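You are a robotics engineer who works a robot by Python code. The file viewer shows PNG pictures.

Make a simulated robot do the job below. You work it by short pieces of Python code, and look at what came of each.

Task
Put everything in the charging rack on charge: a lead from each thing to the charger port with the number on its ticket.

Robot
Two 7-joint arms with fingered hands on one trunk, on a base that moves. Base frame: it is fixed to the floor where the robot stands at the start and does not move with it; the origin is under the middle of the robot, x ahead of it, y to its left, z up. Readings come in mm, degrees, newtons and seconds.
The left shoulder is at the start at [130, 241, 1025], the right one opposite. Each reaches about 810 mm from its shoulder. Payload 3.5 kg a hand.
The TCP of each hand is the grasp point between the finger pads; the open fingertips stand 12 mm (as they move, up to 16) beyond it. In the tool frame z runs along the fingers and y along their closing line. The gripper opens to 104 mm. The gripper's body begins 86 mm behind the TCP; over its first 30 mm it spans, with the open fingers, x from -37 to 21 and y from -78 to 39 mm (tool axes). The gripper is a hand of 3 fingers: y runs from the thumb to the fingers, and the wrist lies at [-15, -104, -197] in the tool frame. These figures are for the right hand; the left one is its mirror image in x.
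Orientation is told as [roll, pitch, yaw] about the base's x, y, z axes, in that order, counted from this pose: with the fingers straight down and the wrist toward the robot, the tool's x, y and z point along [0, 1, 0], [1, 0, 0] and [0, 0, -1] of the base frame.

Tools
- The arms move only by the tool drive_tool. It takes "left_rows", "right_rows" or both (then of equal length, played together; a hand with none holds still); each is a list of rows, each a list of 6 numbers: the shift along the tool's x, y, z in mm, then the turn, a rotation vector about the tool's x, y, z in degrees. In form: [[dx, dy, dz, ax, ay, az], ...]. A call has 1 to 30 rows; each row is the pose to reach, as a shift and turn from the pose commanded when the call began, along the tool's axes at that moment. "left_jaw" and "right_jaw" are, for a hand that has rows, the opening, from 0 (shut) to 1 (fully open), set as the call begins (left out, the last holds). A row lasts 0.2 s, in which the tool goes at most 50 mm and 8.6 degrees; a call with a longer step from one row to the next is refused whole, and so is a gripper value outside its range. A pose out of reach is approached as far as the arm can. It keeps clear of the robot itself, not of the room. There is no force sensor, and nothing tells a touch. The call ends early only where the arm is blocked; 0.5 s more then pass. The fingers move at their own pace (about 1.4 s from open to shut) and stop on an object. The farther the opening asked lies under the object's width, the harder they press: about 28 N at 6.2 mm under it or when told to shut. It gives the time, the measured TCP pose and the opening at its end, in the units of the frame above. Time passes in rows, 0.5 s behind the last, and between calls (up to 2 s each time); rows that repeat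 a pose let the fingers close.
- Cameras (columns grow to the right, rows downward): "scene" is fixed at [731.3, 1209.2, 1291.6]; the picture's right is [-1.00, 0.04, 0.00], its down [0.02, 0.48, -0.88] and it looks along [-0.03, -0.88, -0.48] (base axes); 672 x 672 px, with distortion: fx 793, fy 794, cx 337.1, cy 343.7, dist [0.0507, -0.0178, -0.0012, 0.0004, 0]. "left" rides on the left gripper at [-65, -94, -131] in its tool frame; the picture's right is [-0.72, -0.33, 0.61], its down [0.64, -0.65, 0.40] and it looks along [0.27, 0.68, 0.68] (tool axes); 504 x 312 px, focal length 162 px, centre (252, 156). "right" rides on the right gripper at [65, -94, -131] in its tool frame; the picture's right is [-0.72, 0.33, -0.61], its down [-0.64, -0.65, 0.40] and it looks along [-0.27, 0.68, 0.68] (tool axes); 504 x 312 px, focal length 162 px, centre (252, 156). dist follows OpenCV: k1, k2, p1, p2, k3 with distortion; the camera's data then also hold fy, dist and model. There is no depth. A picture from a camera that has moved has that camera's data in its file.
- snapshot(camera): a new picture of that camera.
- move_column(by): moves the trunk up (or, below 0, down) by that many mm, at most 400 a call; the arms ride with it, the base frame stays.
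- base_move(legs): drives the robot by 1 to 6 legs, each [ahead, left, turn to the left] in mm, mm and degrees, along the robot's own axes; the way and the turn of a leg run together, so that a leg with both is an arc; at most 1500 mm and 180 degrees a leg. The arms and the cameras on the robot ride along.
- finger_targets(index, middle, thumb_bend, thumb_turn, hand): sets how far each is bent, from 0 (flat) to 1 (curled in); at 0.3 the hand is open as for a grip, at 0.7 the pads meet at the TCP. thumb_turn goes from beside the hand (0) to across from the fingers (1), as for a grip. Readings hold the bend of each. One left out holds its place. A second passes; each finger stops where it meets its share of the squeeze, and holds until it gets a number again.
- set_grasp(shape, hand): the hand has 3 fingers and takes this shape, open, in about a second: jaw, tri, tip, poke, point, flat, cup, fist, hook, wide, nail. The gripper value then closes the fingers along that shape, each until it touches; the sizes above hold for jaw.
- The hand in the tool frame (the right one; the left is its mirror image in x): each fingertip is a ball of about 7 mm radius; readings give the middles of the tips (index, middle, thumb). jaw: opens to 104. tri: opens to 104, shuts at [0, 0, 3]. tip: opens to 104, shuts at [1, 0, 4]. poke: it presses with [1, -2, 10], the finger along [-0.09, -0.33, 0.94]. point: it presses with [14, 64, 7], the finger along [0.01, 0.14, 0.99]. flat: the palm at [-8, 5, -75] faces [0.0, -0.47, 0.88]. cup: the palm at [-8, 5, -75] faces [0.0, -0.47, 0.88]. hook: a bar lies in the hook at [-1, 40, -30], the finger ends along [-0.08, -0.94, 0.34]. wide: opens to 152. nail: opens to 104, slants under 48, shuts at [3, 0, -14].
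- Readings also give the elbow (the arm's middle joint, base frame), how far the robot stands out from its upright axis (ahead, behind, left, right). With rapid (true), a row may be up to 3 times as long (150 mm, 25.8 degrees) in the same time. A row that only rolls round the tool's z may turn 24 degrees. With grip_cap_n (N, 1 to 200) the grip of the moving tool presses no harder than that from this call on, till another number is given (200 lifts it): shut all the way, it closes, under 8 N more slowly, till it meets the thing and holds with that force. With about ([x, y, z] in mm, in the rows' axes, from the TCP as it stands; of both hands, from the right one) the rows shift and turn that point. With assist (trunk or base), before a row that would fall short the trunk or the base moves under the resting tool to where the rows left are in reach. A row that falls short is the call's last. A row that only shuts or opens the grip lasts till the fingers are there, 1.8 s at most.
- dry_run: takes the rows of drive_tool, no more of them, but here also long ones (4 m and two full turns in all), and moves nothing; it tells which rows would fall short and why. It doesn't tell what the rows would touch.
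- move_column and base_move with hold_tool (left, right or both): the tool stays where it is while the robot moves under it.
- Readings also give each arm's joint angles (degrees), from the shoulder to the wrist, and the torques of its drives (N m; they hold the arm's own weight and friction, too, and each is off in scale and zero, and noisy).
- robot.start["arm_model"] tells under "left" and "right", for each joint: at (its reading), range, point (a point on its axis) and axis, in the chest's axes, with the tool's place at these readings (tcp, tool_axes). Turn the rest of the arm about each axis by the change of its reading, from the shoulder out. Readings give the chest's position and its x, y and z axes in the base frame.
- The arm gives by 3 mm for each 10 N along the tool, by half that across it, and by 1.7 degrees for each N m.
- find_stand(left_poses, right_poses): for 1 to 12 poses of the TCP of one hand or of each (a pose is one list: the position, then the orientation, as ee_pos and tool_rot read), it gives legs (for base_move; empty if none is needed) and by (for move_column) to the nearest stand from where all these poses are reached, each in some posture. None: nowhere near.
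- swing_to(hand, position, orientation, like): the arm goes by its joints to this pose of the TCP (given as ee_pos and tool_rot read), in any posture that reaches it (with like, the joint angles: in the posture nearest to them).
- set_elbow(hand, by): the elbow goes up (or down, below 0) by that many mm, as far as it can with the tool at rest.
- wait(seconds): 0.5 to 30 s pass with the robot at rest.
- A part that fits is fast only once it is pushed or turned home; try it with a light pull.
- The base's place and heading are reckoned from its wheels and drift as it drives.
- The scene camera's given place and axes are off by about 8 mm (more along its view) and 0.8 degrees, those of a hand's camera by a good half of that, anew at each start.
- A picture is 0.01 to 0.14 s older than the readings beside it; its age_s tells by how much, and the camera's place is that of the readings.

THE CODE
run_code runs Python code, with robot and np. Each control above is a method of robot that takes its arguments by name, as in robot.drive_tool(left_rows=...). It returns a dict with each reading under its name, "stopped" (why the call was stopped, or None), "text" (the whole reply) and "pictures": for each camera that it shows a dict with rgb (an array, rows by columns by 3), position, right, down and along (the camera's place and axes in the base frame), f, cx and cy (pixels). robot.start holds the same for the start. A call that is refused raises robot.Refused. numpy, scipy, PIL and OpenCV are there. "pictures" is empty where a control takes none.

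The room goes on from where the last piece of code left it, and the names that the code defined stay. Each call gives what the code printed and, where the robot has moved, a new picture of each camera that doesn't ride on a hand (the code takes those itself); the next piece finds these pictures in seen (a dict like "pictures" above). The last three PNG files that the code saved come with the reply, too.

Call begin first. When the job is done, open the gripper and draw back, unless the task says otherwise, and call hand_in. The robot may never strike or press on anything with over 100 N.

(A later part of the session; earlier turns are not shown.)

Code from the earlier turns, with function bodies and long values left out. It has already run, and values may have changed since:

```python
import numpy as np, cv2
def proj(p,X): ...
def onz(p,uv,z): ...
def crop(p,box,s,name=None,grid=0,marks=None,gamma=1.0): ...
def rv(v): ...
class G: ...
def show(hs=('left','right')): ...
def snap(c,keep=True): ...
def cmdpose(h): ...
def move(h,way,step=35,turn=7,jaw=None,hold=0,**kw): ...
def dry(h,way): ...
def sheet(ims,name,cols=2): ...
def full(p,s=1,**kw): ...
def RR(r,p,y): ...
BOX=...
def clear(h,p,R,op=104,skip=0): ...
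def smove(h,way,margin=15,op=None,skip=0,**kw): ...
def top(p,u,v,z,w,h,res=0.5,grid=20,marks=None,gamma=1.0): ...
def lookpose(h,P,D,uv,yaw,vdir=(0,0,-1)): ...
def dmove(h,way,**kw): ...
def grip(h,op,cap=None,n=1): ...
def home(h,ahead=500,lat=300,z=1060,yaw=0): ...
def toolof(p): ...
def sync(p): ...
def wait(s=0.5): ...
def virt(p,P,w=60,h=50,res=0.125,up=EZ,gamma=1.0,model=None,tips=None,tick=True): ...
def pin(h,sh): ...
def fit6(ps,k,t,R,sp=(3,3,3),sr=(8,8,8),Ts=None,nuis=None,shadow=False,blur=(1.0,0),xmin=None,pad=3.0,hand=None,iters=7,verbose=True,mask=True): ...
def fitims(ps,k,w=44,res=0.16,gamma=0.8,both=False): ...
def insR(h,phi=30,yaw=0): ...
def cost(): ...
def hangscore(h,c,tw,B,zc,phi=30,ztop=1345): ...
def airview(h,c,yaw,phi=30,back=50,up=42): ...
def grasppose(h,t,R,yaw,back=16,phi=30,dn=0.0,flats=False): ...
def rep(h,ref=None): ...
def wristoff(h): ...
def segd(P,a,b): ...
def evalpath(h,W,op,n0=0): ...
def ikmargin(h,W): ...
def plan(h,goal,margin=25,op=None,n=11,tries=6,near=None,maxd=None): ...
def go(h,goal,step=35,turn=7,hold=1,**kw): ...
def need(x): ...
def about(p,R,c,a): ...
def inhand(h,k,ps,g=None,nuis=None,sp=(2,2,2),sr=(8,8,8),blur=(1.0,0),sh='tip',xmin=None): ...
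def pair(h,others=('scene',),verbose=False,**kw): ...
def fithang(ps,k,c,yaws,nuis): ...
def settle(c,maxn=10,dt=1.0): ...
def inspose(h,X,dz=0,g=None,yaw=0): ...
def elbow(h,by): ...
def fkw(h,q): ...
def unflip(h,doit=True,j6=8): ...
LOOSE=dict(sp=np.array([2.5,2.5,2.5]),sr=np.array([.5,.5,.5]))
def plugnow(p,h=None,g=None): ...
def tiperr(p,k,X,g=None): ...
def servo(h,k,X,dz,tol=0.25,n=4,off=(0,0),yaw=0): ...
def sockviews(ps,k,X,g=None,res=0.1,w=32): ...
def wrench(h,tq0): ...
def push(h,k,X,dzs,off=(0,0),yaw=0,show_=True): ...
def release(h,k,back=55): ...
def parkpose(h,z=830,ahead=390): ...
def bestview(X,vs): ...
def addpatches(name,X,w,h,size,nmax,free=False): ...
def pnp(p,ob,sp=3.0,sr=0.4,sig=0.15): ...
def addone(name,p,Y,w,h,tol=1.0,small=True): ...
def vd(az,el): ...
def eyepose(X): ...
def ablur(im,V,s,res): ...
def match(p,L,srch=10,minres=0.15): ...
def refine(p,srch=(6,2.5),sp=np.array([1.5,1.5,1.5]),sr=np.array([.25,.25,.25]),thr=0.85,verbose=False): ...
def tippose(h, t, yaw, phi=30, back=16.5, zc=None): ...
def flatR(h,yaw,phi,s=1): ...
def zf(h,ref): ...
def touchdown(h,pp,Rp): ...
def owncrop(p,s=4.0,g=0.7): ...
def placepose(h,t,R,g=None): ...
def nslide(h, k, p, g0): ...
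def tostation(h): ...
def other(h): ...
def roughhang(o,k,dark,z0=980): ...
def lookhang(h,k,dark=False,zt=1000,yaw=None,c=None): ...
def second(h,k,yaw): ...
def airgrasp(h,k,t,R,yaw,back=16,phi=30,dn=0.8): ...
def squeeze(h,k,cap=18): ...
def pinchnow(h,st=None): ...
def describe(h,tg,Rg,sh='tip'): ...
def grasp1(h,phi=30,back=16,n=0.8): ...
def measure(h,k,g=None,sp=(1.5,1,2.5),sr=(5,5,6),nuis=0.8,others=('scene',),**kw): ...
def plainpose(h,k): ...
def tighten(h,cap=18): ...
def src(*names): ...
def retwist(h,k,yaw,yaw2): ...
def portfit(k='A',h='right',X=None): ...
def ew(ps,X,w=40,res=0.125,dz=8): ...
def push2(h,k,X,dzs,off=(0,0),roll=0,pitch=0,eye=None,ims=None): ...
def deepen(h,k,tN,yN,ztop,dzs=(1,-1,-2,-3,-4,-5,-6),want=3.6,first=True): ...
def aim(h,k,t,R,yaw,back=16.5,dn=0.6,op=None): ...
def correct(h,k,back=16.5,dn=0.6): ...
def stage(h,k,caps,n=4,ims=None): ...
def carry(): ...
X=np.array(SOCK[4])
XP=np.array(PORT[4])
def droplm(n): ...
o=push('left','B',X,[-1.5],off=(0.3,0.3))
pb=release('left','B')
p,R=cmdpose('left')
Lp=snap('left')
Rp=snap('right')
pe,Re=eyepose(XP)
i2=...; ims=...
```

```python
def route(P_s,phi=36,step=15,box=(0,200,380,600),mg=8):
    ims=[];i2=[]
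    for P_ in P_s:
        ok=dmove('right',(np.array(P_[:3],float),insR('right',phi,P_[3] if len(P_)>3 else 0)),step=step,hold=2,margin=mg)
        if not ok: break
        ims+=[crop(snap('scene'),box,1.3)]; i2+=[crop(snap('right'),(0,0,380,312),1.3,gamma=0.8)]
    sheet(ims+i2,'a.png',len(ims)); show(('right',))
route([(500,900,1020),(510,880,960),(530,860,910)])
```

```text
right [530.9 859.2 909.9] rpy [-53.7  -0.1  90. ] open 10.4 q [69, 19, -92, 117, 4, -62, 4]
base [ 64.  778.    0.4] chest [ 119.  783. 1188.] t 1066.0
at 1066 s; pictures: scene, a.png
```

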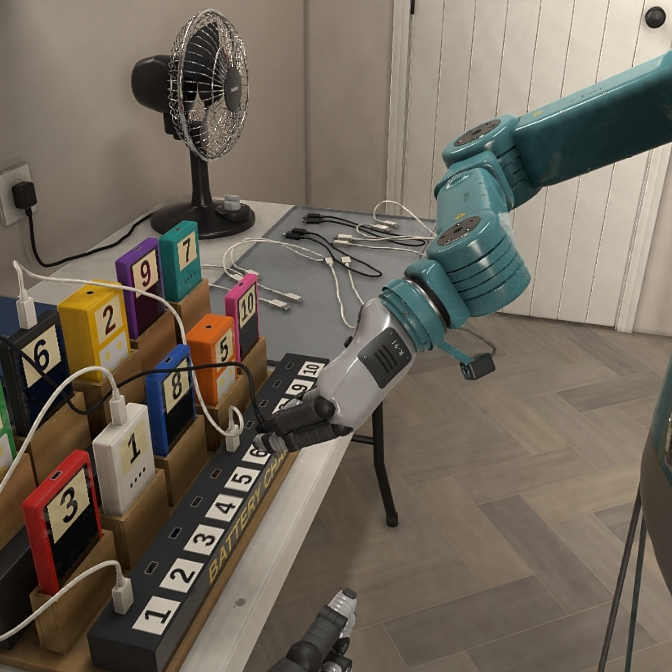

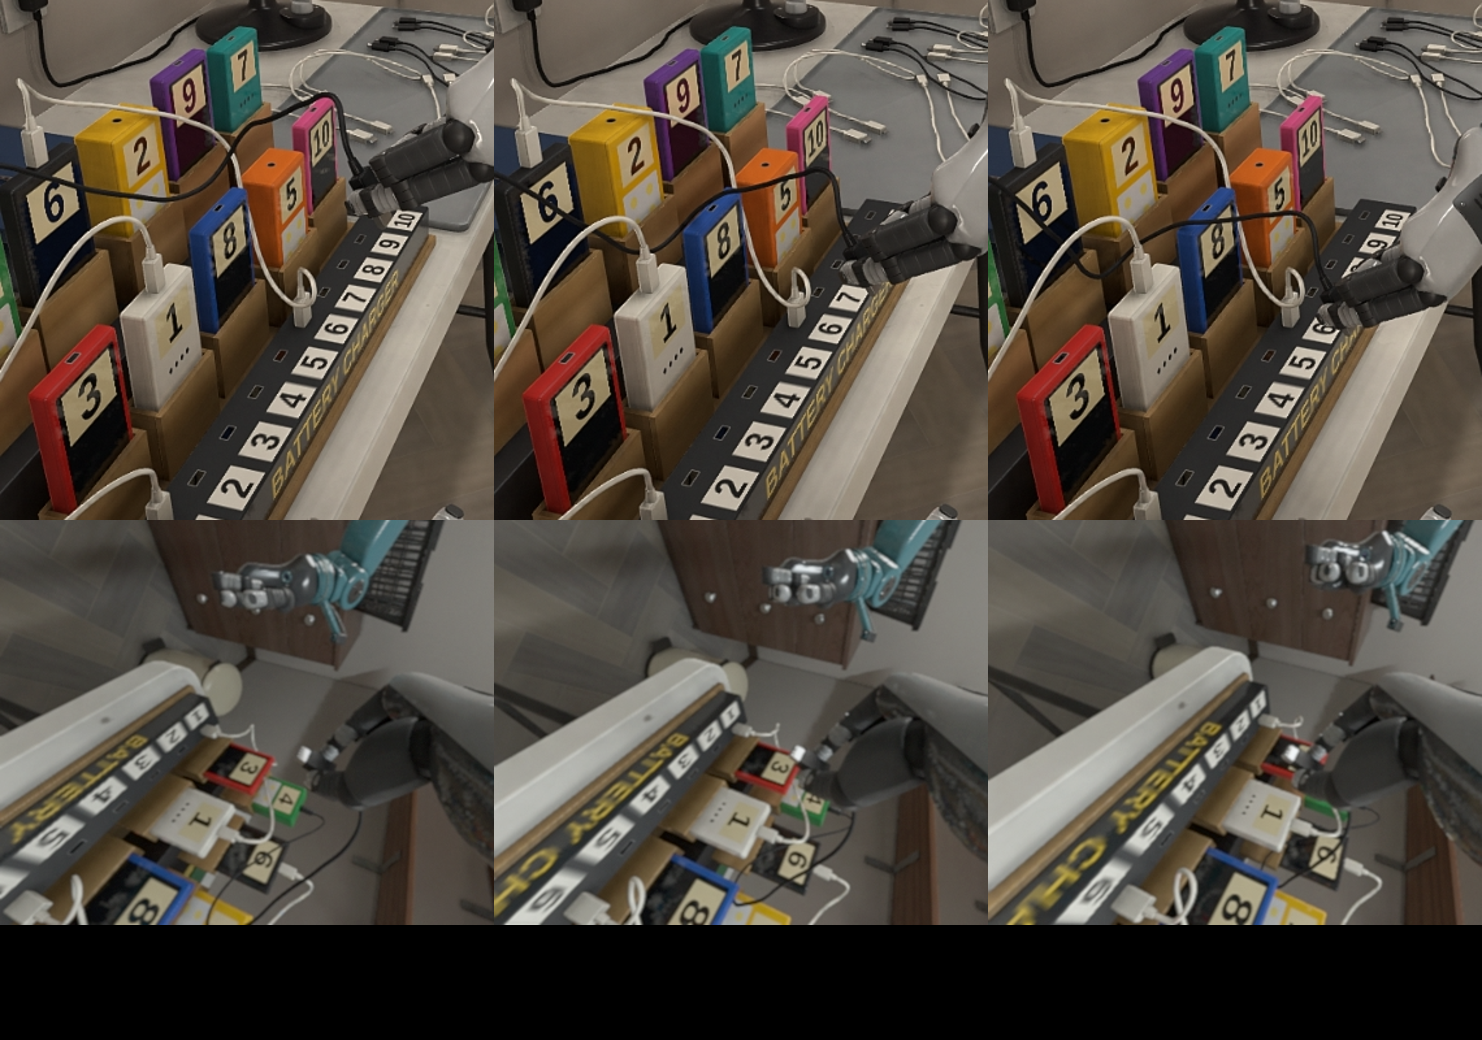

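```python
need(dmove('right',(np.array([560,850,865.]),insR('right',33,0)),step=12,margin=5))
need(dmove('right',inspose('right',XP,40),step=10,hold=1,margin=3))
need(go('left',(pe+[-20,130,40],Re),margin=15)); need(dmove('left',(pe,Re),step=20,hold=1,margin=10))
need(move('right',inspose('right',XP,24),step=8,hold=2))
ps=portfit(X=XP); rep('right'); print(ps[0].get('nlm'),ps[1].get('nlm'))
sheet(G.ims+sockviews(ps,'A',XP+[0,0,6],res=0.2,w=44),'a.png',4); sheet([full(p,1.3) for p in ps],'b.png',2); show()
```

```text
fit A dx [-0.4 -1.6  0.6  6.5 -1.8 -0.5 -0.1  0.1] sd [0.46 0.55 0.51 2.08 3.25 2.64] [0.131, 0.098]
right pinch(back,w,n) [14.3  2.3  1.9] rot(tw,pitch,yaw) [ 5.9 -5.4 -0.7] tip [19.4  1.7 15.3]
err [-1.93  4.9  13.45] [ 0.59  1.77 -6.23]
right  op 10.6 [0.5, 12.3, 4.2] [1.5, -14.4, 3.6]
9 5
left [446.4 859.9 773.9] rpy [-162.9   74.7  -82.5] open 7.5 q [33, 40, -61, 77, 126, -57, 67]
right [615.4 834.1 828.5] rpy [-63.4   0.5  89.4] open 10.6 q [60, 20, -93, 94, -18, -40, 9]
base [ 64.  778.    0.4] chest [ 119.  783. 1188.] t 1074.7
at 1075 s; pictures: scene, a.png, b.png
```

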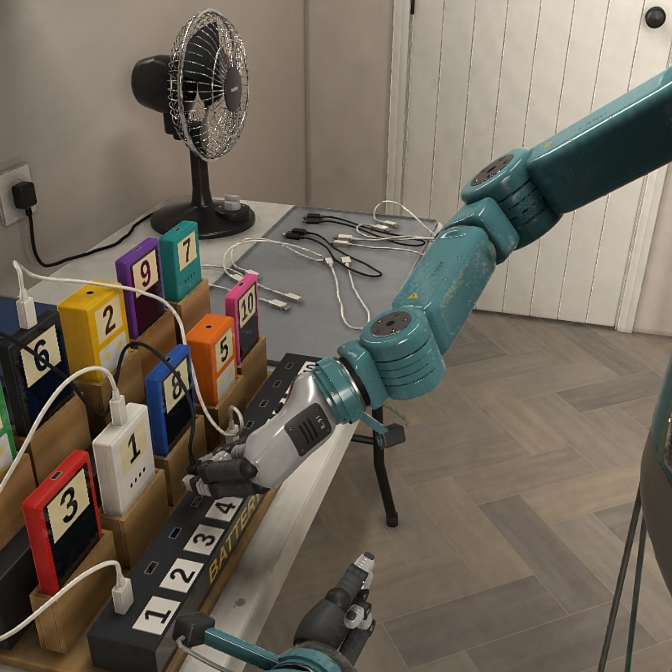

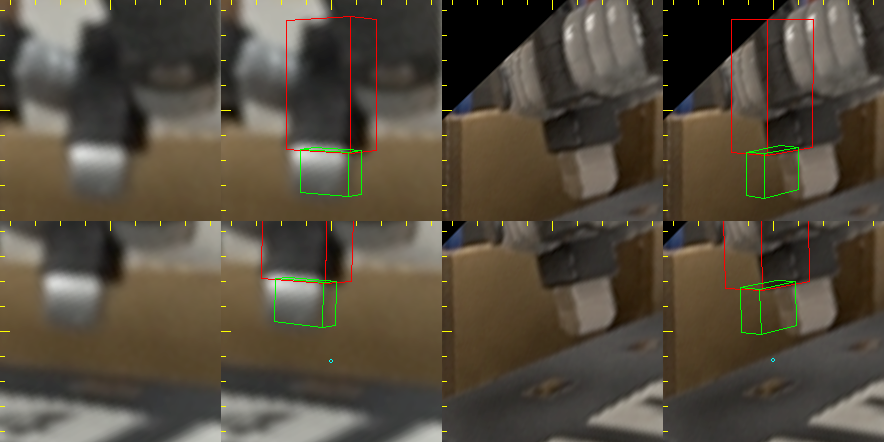

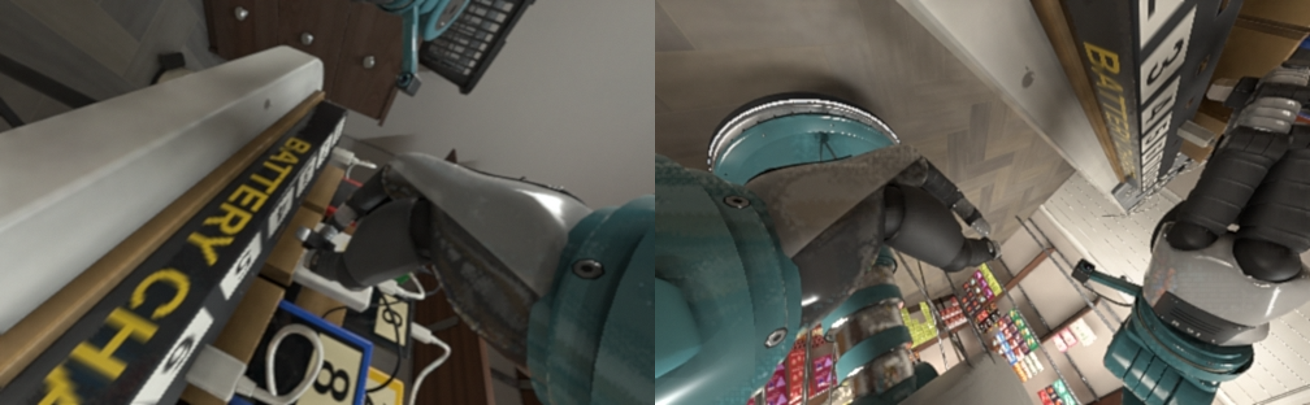

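```python
s='''
def pitched(h,g,a):
    tg,Rg=g; c=pinchnow(h); A=rv(np.array([0,a,0.])); return c+A@(tg-c),A@Rg
def multifit(h,k,ps,g,angs=(-20,-10,0,10,20),nuis=0.4):
    out=[]
    for a in angs:
        g1=pitched(h,g,a); Ts=[toolof(p) if p['cam']==h else p['tool_'+h] for p in ps]
        r=fit6(ps,k,g1[0],g1[1],sp=(1.5,1,2.5),sr=(0.3 if k=='B' else 4,7,5),Ts=Ts,nuis=[0]+[nuis]*(len(ps)-1),hand=h,blur=(1.5,0.7,0),verbose=False,iters=5); out.append((cost(),r,G.fit))
    print([round(float(o[0])*1000,1) for o in out]); c,g,G.fit=min(out,key=lambda o:o[0]); describe(h,*g); G.g[h]=g; G.ims=fitims(ps,k,both=True,res=0.2); return g
'''
open('lib48.py','w').write(s); exec(s)
g=multifit('right','A',ps,grasp1('right',26.5,14.8,2),angs=(-5,5,12,20,28)); print(tiperr(ps[0],'A',XP))
sheet([i.resize((330,330)) for i in G.ims],'a.png',4)
```

```text
[12.5, 10.3, 7.3, 7.2, 8.2]
right pinch(back,w,n) [14.4 -0.2 -1.7] rot(tw,pitch,yaw) [  3.1 -16.7  -1.8] tip [22.2 -0.   7.7]
(array([-10.21,   3.26,  14.42]), array([ 1.62, 13.05, -3.36]))
at 1075 s; pictures: a.png
```

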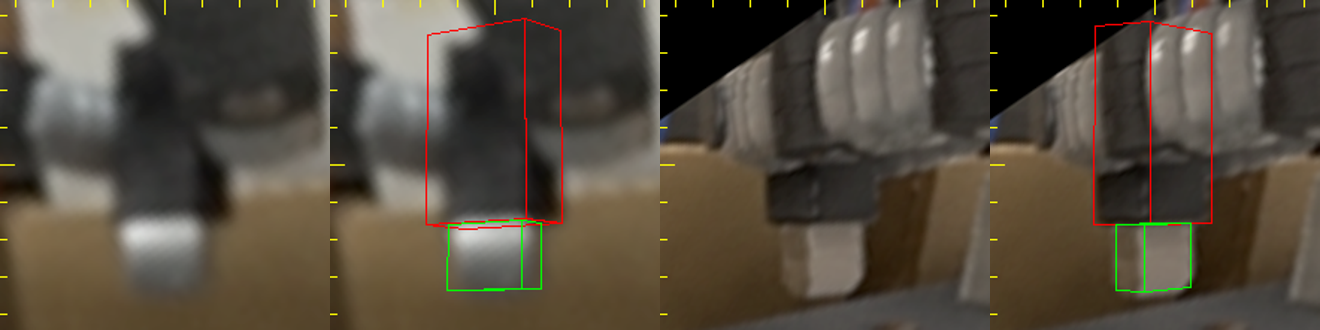

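```python
grip('right',0,cap=26,n=3); rep('right'); sync(ps[0])
p,R=inspose('right',XP,24); print(clear('right',*inspose('right',XP,-3),op=12),dry('right',[(p,R),inspose('right',XP,-8)]))
need(move('right',(p,R),step=6,turn=4,hold=2))
ps=pair('right',('left',),**LOOSE); g=multifit('right','A',ps,G.g['right'],angs=(0,8)); print(tiperr(ps[0],'A',XP)); i1=G.ims
wait(2); ps=pair('right',('left',),**LOOSE); g=multifit('right','A',ps,G.g['right'],angs=(0,)); print(tiperr(ps[0],'A',XP))
sheet(i1+G.ims,'a.png',4); show(('right',))
```

```text
right  op 10.3 [0.5, 11.2, 3.5] [1.5, -14.4, 3.6]
(0, 'charger', 3) every row is in reach
[4.4, 4.5]
right pinch(back,w,n) [14.1 -0.5 -1.4] rot(tw,pitch,yaw) [  1.1 -16.6   0.5] tip [21.8 -1.4  8. ]
(array([ 0.87, -2.09, 16.91]), array([-2.35, -0.15,  1.33]))
[4.3]
right pinch(back,w,n) [14.  -0.8 -1.3] rot(tw,pitch,yaw) [  0.6 -16.7   0.6] tip [21.7 -1.7  8. ]
(array([ 0.88, -1.97, 16.73]), array([-2.56, -0.  ,  1.82]))
right [619.8 830.8 830.7] rpy [-76.4   2.3  92.4] open 10.4 q [54, 20, -91, 90, -41, -36, 14]
base [ 64.  778.    0.4] chest [ 119.  783. 1188.] t 1078.8
at 1079 s; pictures: scene, a.png
```

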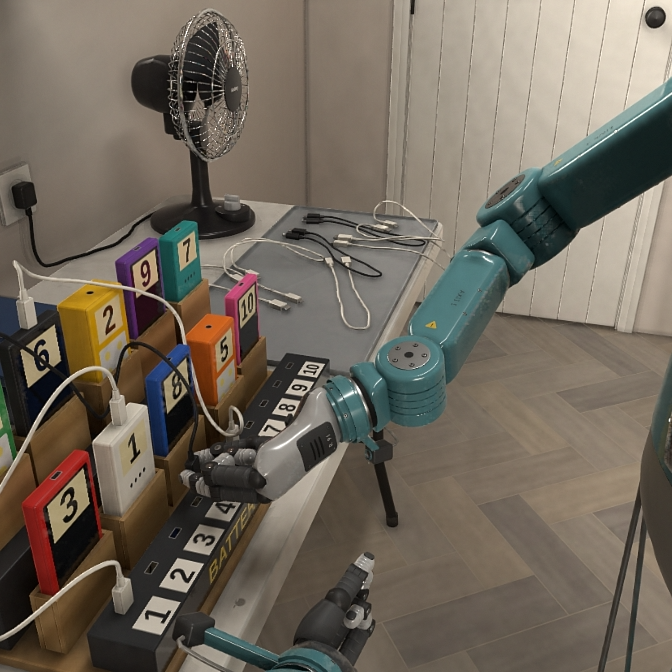

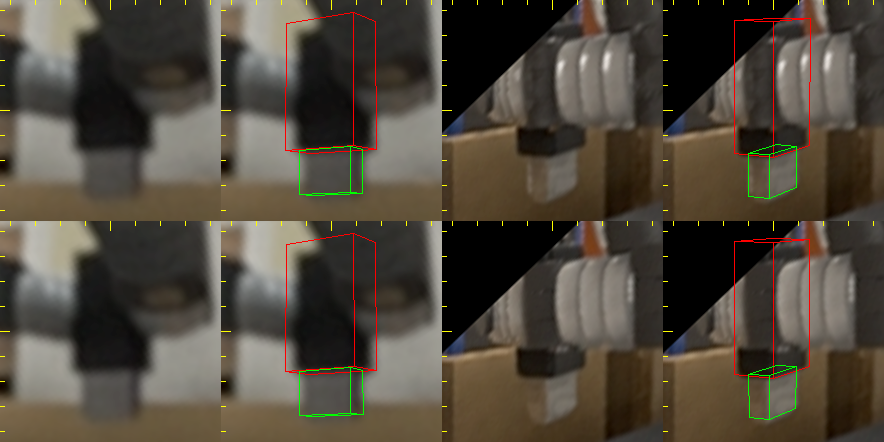

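```python
servo('right','A',XP,17); servo('right','A',XP,11)
ps=pair('right',('left',),**LOOSE); print(tiperr(ps[0],'A',XP),ps[0]['nlm'],ps[1]['nlm'])
sheet(sockviews(ps,'A',XP,res=0.1,w=32),'a.png',4)
```

```text
servo err [ 0.21  0.25 -0.07] [-0.1 -0.3 -0.1] lm 8 it 4
servo err [ 0.22 -0.18  0.11] [ 0.4 -0.   0.3] lm 7 it 4
(array([ 0.21, -0.18,  2.4 ]), array([ 0.38, -0.04,  0.31])) 7 5
at 1084 s; pictures: scene, a.png
```

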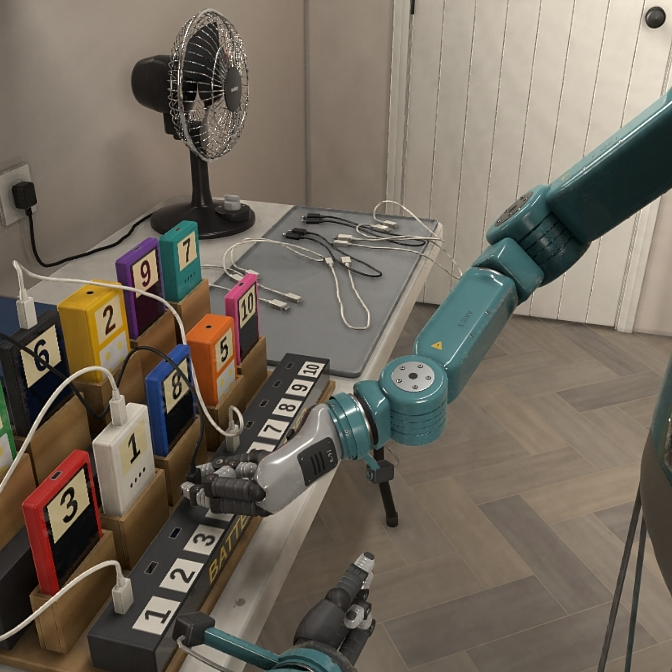

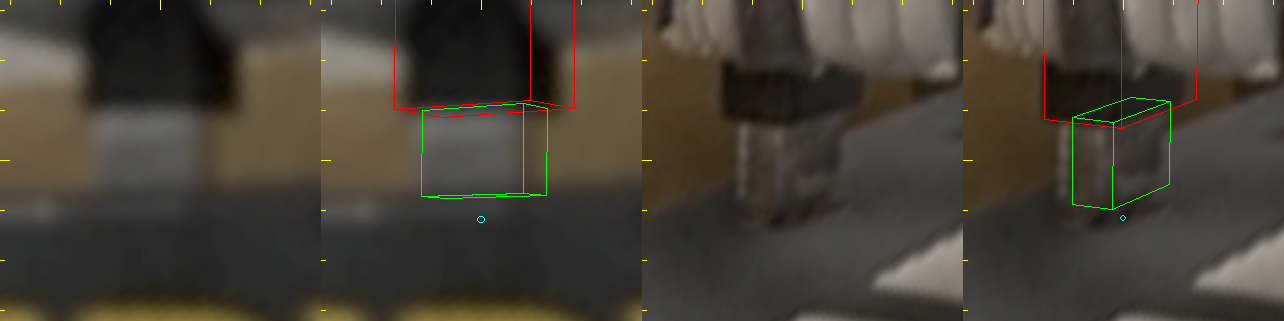

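```python
sync(ps[0]); G.tq0=np.array(G.st['right_joint torques']); ims=[]
push2('right','A',XP,[10.5,8.5],off=(-0.8,-0.6),eye='left',ims=ims)
push2('right','A',XP,[6.5,4.5],off=(-0.8,-1.0),eye='left',ims=ims)
push2('right','A',XP,[2.5,0.5],off=(-0.8,-1.8),roll=2,eye='left',ims=ims)
sheet(ims,'a.png',4)
```

```text
cmd 10.5 pinch [ 0.4  1.6 24.1] F [-0.1 -0.7  0.4] lm 7 [1.2, 12.2, 4.2] [1.5, -12.9, 3.4]
cmd 8.5 pinch [ 0.2  1.7 22.5] F [-1.1 -1.4  3.2] lm 7 [1.2, 12.2, 4.2] [1.3, -13.0, 3.4]
cmd 6.5 pinch [ 0.8  2.3 20.5] F [0.5 1.6 2.2] lm 7 [1.2, 12.2, 4.2] [-0.1, -12.2, 2.8]
cmd 4.5 pinch [ 1.   2.3 19.8] F [1.1 2.3 4.2] lm 7 [1.2, 12.2, 4.2] [-1.8, -11.6, 2.6]
cmd 2.5 pinch [ 0.7  1.8 18.5] F [1.6 1.7 6.5] lm 7 [1.2, 12.2, 4.2] [-1.8, -11.6, 2.6]
cmd 0.5 pinch [ 0.6  2.1 17.4] F [2.8 2.9 7.7] lm 7 [1.2, 12.2, 4.2] [-1.8, -11.6, 2.6]
at 1089 s; pictures: scene, a.png
```

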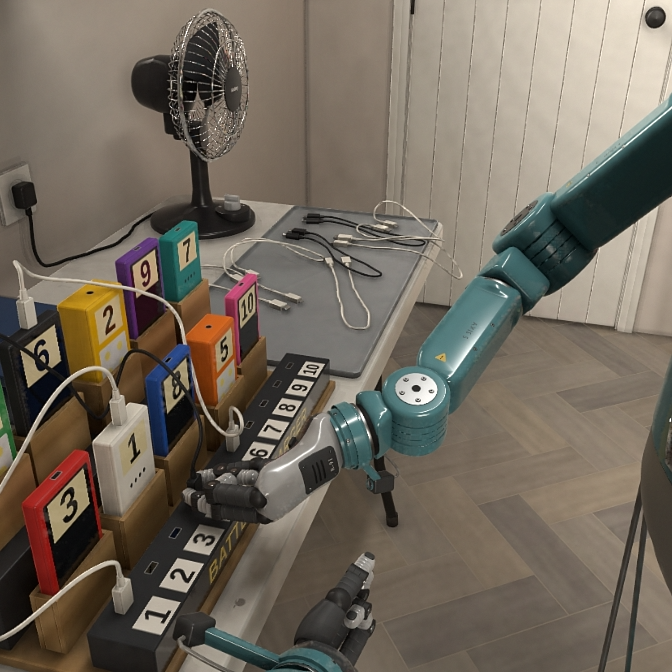

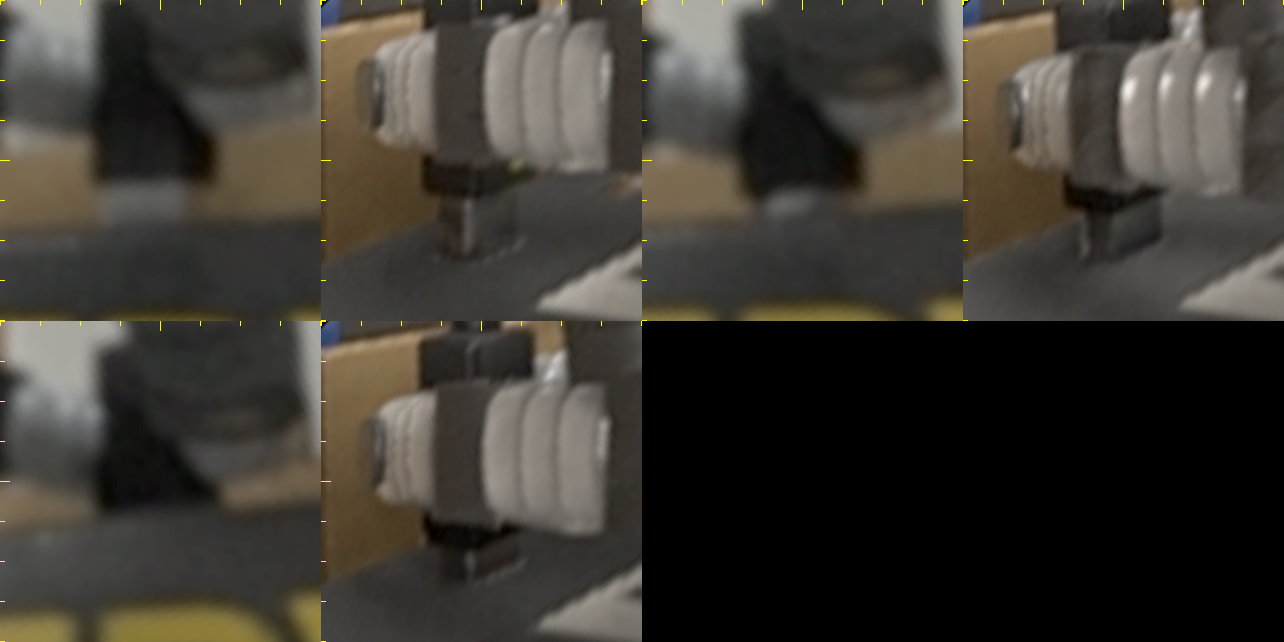

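```python
ims=[]
push2('right','A',XP,[-2],off=(-0.8,-2.5),roll=3,eye='left',ims=ims)
push2('right','A',XP,[-4.5],off=(-0.8,-3.3),roll=3,eye='left',ims=ims)
push2('right','A',XP,[-7],off=(-0.8,-4.2),roll=3,eye='left',ims=ims)
sheet(ims,'a.png',4)
```

```text
cmd -2.0 pinch [ 1.   1.  16.7] F [ 1.5  1.7 10.7] lm 8 [1.2, 12.2, 4.2] [-1.3, -12.4, 2.4]
cmd -4.5 pinch [ 0.6  0.4 13.6] F [ 0.7  1.3 10.6] lm 8 [1.2, 12.2, 4.2] [-0.2, -12.5, 3.1]
cmd -7.0 pinch [ 0.9  0.5 12.5] F [ 3.   4.4 12. ] lm 7 [1.2, 12.2, 4.2] [0.0, -12.2, 2.2]
at 1091 s; pictures: scene, a.png
```

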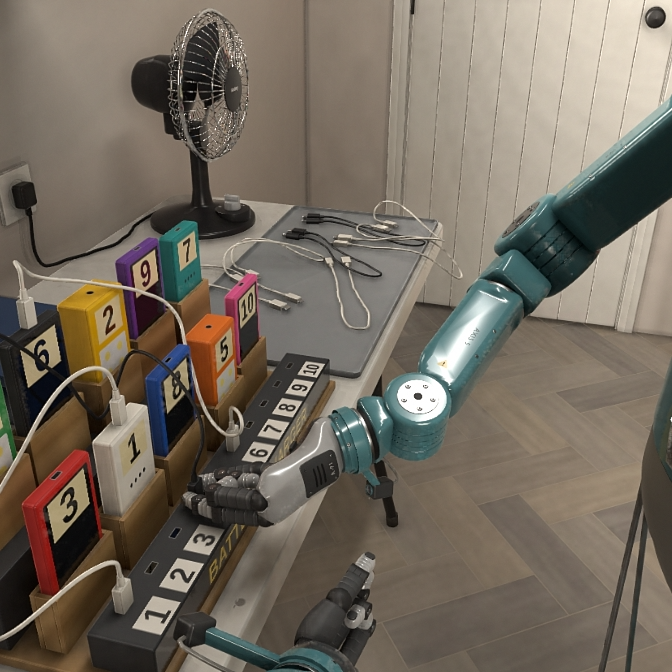

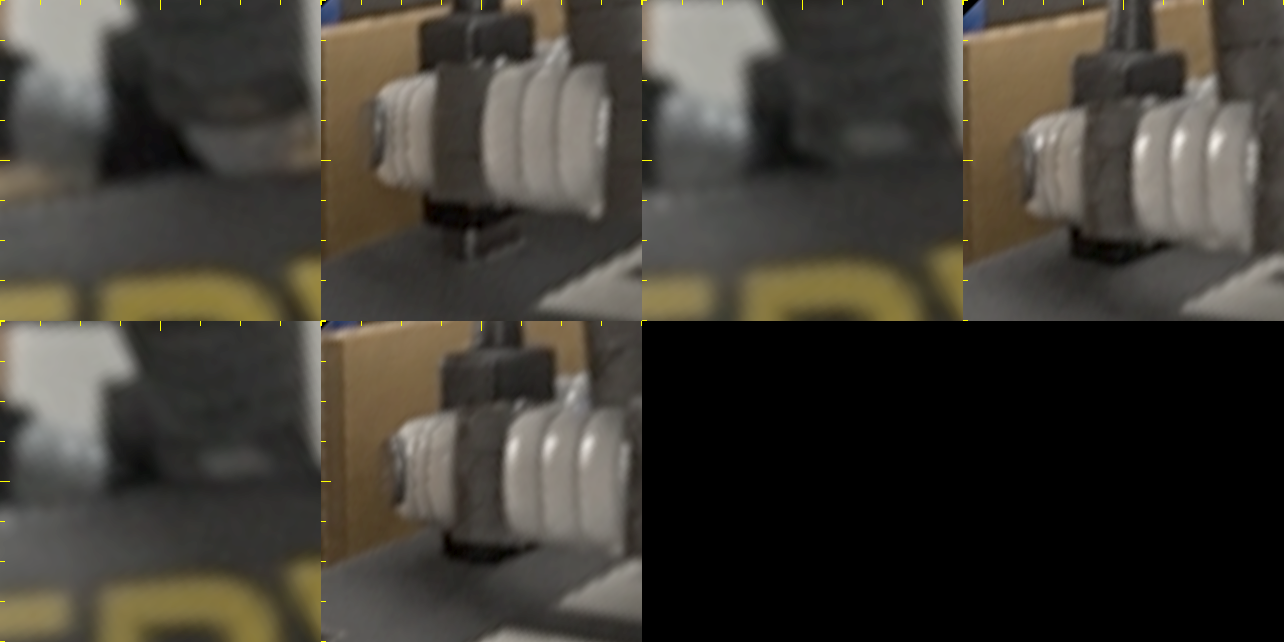

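```python
ims=[]
push2('right','A',XP,[-2],off=(-0.8,-2),roll=3)
push2('right','A',XP,[3],off=(-0.8,0),roll=3,eye='left',ims=ims)
push2('right','A',XP,[-0.5],off=(-0.8,-1),roll=3)
pb=release('right','A'); Lp=snap('left'); refine(Lp,**LOOSE); S=snap('scene')
sheet(ims+[virt(p,XP+[0,0,22],64,64,0.2,gamma=0.7) for p in (Lp,S)],'a.png',4); show()
```

```text
cmd -2.0 pinch [ 0.9  0.6 13.9] F [-0.1  1.7  7.1] lm 8 [1.2, 12.2, 4.2] [1.3, -12.0, 1.7]
cmd 3.0 pinch [ 1.2  0.9 15.2] F [-1.  -2.9  1.2] lm 8 [1.2, 12.2, 4.2] [2.1, -12.3, 2.5]
cmd -0.5 pinch [ 0.7  0.7 14.8] F [2.  0.5 3.3] lm 8 [1.2, 12.2, 4.2] [2.1, -12.3, 2.5]
left [446.3 859.  773.3] rpy [-163.    74.7  -82.6] open 7.5 q [33, 39, -61, 77, 126, -57, 67]
right [564.3 830.6 825. ] rpy [-76.8  -3.1  90.5] open 29.9 q [45, 22, -90, 97, -51, -42, 18]
base [ 64.  778.    0.4] chest [ 120.  782. 1188.] t 1098.5
at 1099 s; pictures: scene, a.png
```

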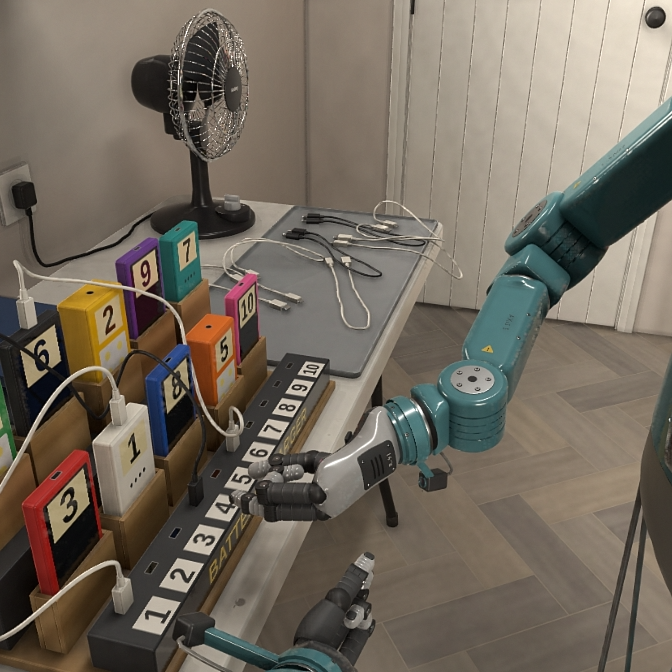

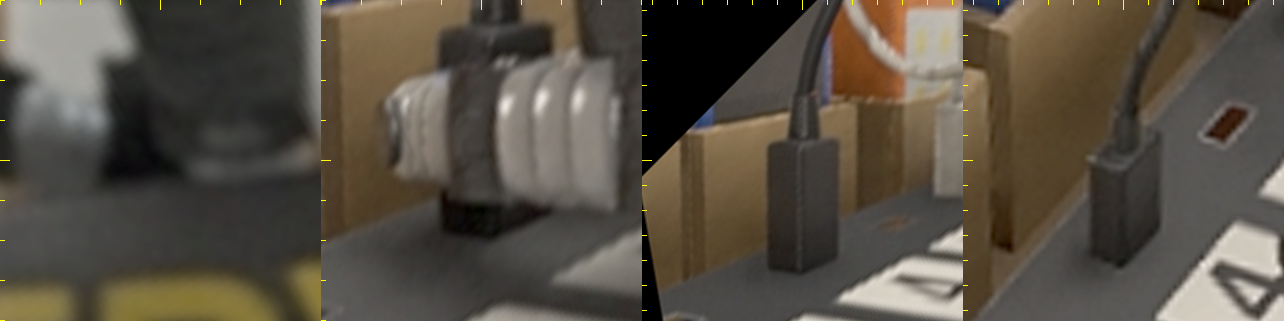

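```python
G.done+= [4] if 4 not in G.done else []; BOX['port4']=((610,800,780),(660,845,920))
s='''
def withdraw(XP):
    p,R=cmdpose('right'); R2=insR('right',35,0); need(move('right',[(p+[-30,-20,50],R),(p+[-40,-100,220],R2)],step=25))
    pe,Re=eyepose(XP); need(dmove('left',(pe+[-40,150,40],Re),step=25,margin=8))
    need(go('left',home('left',z=1180,ahead=470)))
    need(go('right',home('right',z=1150,ahead=520,lat=250)))
'''
open('lib49.py','w').write(s); exec(s)
withdraw(XP); Lp=snap('left'); Rp=snap('right'); refine(Lp,verbose=True); refine(Rp,verbose=True)
sheet([full(Lp,1.5),full(Rp,1.5)],'a.png',2); show(); print(G.done)
```

```text
left dx [-0.5  -1.39 -0.29 -0.11 -0.1   0.09] lm 11/12 med 0.06
right dx [ 0.19 -1.12  0.14  0.11 -0.09  0.04] lm 12/13 med 0.06
left [ 533.2 1083.6 1180.3] rpy [-0.2 -0.1 -0. ] open 7.6 q [95, 60, -46, 116, 77, -105, 46]
right [ 587.1  531.3 1151. ] rpy [-0.3  0.3  0.2] open 29.9 q [92, 50, -49, 110, 66, -104, 48]
base [ 64.  778.1   0.4] chest [ 119.  783. 1191.] t 1113.0
[1, 6, 4]
at 1113 s; pictures: scene, a.png
```

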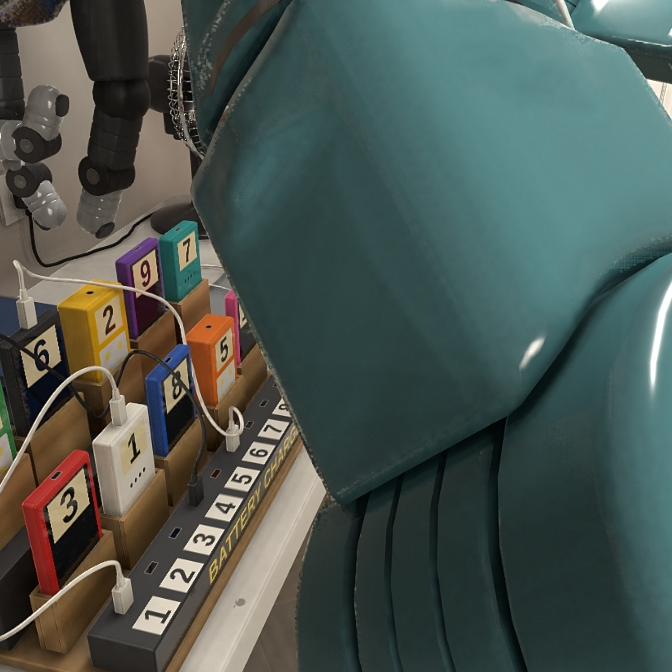

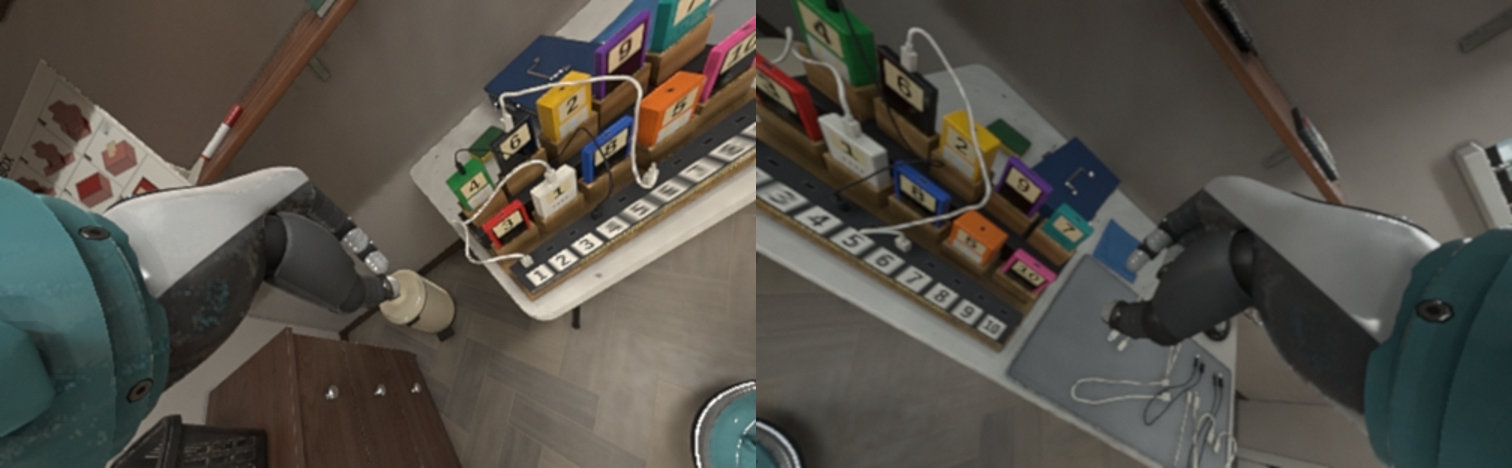

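```python
best=None
for yaw in range(-60,61,15):
    p,R=lookpose('right',(700,770,950),290,(150,110),yaw); m=ikmargin('right',[(p,R)])[0]; c=clear('right',p,R,30)[0]
    print(yaw,p.round(),round(m),c)
    if c>40 and (best is None or m>best[0]): best=(m,p,R)
need(go('right',best[1:],step=30,hold=2)); T1=snap('right'); refine(T1,verbose=True)
sheet([top(T1,700,790,950,520,260,0.5,50,gamma=0.8)],'a.png',1); full(T1,2,gamma=0.8).save('b.png')
```

```text
-60 [ 610.  704. 1106.] 1 134
-45 [ 631.  683. 1106.] -99 119
-30 [ 655.  668. 1106.] -99 110
-15 [ 683.  660. 1106.] -99 108
0 [ 713.  659. 1106.] -99 105
15 [ 741.  666. 1106.] -99 105
30 [ 766.  680. 1106.] -99 90
45 [ 787.  701. 1106.] -99 75
60 [ 802.  725. 1106.] -99 65
right dx [-0.69 -0.75 -0.37 -0.07  0.13 -0.03] lm 7/7 med 0.05
at 1117 s; pictures: scene, a.png, b.png
```

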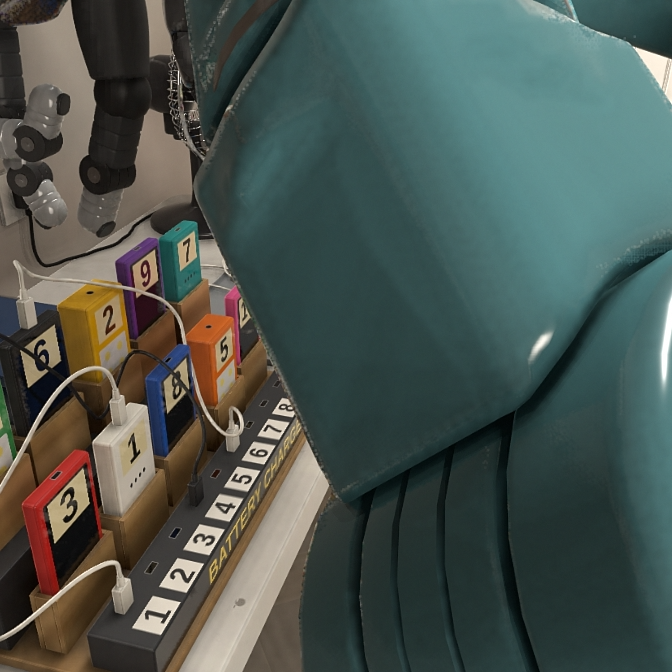

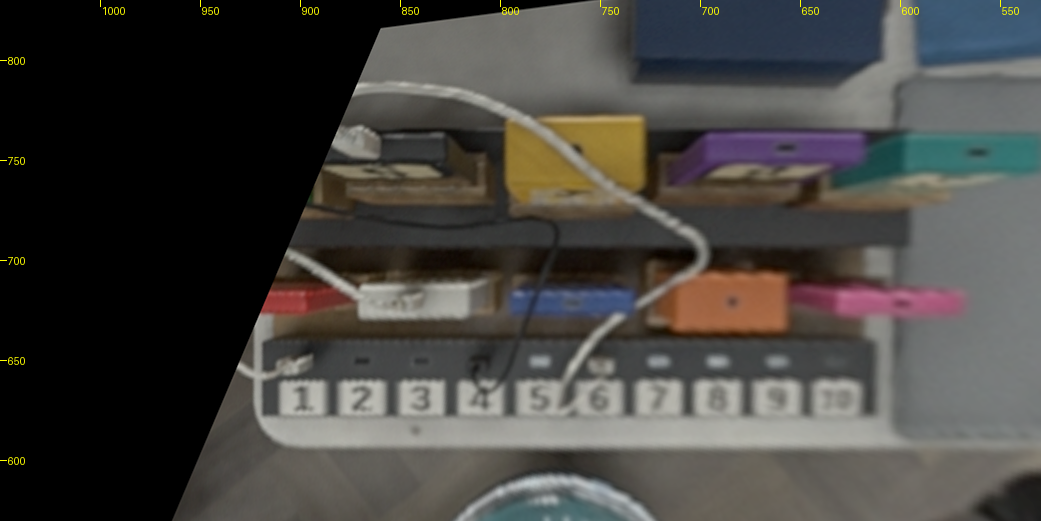

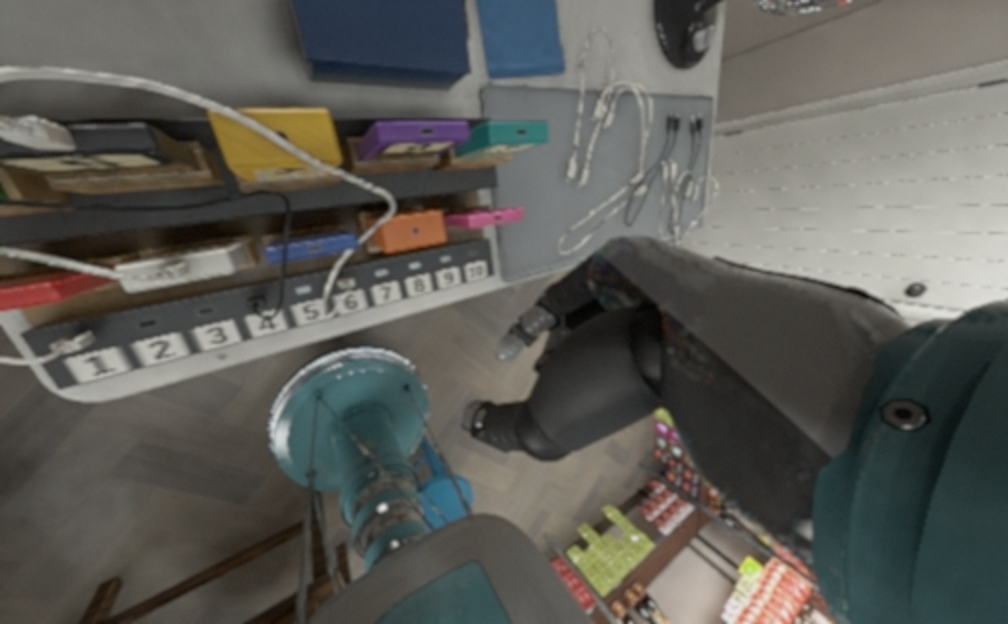

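```python
s='''
def dens(pl,n=12):
    pl=np.array(pl,float); return np.vstack([np.linspace(a,b,n,endpoint=False) for a,b in zip(pl[:-1],pl[1:])]+[pl[-1:]])
def tripoly(p1,pl1,p2,pl2,zr=(780,1080)):
    Q=dens(pl2); out=[]
    for uv in pl1:
        Ps=np.array([onz(p1,uv,z) for z in np.arange(*zr,1.0)]); U=proj(p2,Ps); D=np.linalg.norm(U[:,None]-Q[None],axis=2).min(1); i=D.argmin(); out.append(np.r_[Ps[i],D[i]])
    return np.array(out)
'''
open('lib50.py','w').write(s); exec(s); src('onz')
S=snap('scene')
w=tripoly(T1,[(0,37),(25,36),(60,41),(100,50),(115,57),(130,65),(142,72),(155,80),(170,87),(185,94),(196,102),(190,112),(172,128),(165,140)],S,[(17,262),(25,272),(50,278),(80,278),(110,281),(140,290),(165,303),(180,322),(187,350),(195,385),(205,410),(222,432),(235,430)])
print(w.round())
b=tripoly(T1,[(60,103),(100,103),(120,97),(138,97),(144,105),(143,125),(141,145),(137,158)],S,[(0,337),(30,360),(55,385),(80,412),(100,413),(112,380),(120,360),(133,352),(155,357),(180,385),(198,420),(203,450),(196,480)])
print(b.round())
crop(S,(0,230,280,520),3.5,'a.png',20,gamma=0.7)
```

```text
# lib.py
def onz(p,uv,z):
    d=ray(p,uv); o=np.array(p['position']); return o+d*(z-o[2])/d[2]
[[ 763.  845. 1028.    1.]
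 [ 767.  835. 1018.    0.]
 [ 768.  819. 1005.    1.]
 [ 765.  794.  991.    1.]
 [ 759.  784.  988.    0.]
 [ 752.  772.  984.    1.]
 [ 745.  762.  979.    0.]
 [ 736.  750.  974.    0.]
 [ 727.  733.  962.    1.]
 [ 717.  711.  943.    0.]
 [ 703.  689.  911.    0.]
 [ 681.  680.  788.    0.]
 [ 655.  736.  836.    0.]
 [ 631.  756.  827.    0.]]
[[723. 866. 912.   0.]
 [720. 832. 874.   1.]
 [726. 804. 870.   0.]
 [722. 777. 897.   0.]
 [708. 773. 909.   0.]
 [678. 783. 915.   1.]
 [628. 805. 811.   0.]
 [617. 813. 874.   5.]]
at 1117 s; pictures: a.png
```

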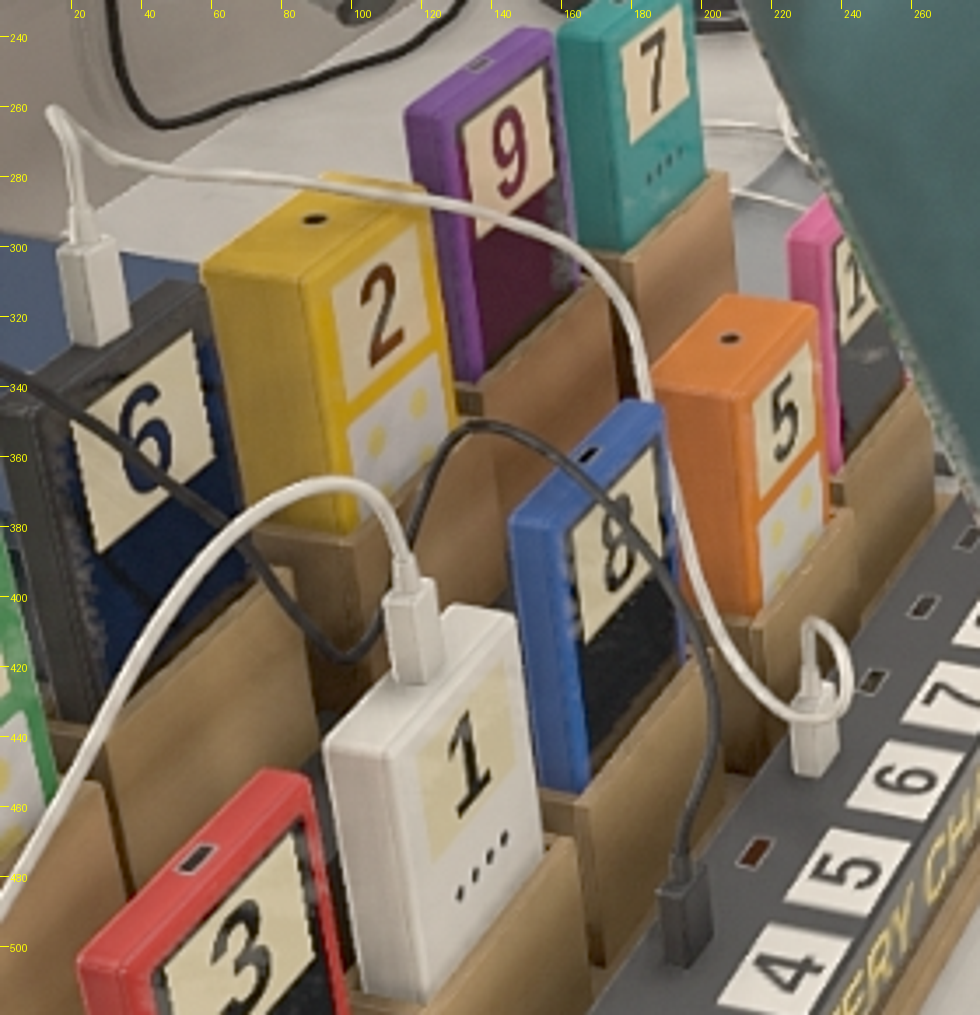

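```python
BOX.pop('plug6'); BOX['plug6']=((742,835,970),(772,875,1035))
C0=np.array([758,783,987.]); Rc_=RR(0,0,-32)
def cordpose(c,R): return np.array(c,float)-R@pin('right','tip'),R
print([ikmargin('right',[cordpose(c,Rc_)]).round() for c in (C0,[712,790,945],C0+[0,0,60])],clear('right',*cordpose(C0,Rc_),op=20),clear('right',*cordpose([710,790,950],Rc_),op=5))
grip('right',18,cap=200,n=2)
need(go('right',cordpose(C0+[0,0,55],Rc_),step=25,hold=2,margin=15)); T2=snap('right'); refine(T2,verbose=True)
crop(T2,(120,60,340,240),4,'a.png',20,gamma=0.8,marks=proj(T2,w[:9,:3])); show(('right',))
```

```text
[array([-99.]), array([14.]), array([-99.])] (2, 'back', 0) (-14, 'back', 3)
plan: dry fails [ 10.  14.  17.  19.  20.  21.  22.  23.  24.  16. -99.] right hand would fall short: row 11 (row 11: the arm is stretched; short by 30.0 mm and 5.0 degrees; the last pose is in reach with the trunk moved by -100.0 mm; with assist the robot looks for a place from which the rows are in r
Traceback (most recent call last):
  File "code211", line 6, in <module>
    need(go('right',cordpose(C0+[0,0,55],Rc_),step=25,hold=2,margin=15)); T2=snap('right'); refine(T2,verbose=True)
    ~~~~^^^^^^^^^^^^^^^^^^^^^^^^^^^^^^^^^^^^^^^^^^^^^^^^^^^^^^^^^^^^^^^^
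RuntimeError: step failed
at 1118 s; pictures: scene
```

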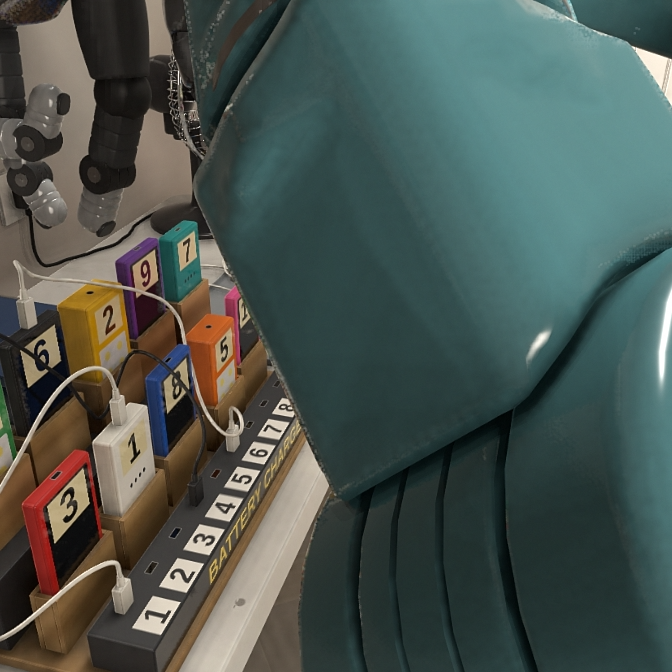

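```python
need(go('right',home('right',z=1150,ahead=500,lat=300)))
def cordpose(c,R,h='left'): return np.array(c,float)-R@pin(h,'tip'),R
print([ikmargin('left',[cordpose(c,Rc_)]).round() for c in (C0,[712,790,945],C0+[0,0,60])])
grip('left',18,cap=200,n=2)
need(go('left',cordpose(C0+[0,0,55],Rc_),step=25,hold=2,margin=15)); T2=snap('left'); refine(T2,verbose=True)
crop(T2,(170,60,400,240),4,'a.png',20,gamma=0.8,marks=proj(T2,w[:9,:3])); show(('left',))
```

```text
[array([13.]), array([25.]), array([10.])]
left dx [ 1.04 -0.54  1.05 -0.02  0.03  0.11] lm 8/8 med 0.06
left [ 760.2  783.6 1048.6] rpy [  0.1  -0.7 -32.3] open 17.7 q [97, -3, -64, 34, 67, -66, 2]
base [ 64.  778.1   0.4] chest [ 121.  783. 1187.] t 1127.2
at 1127 s; pictures: scene, a.png
```

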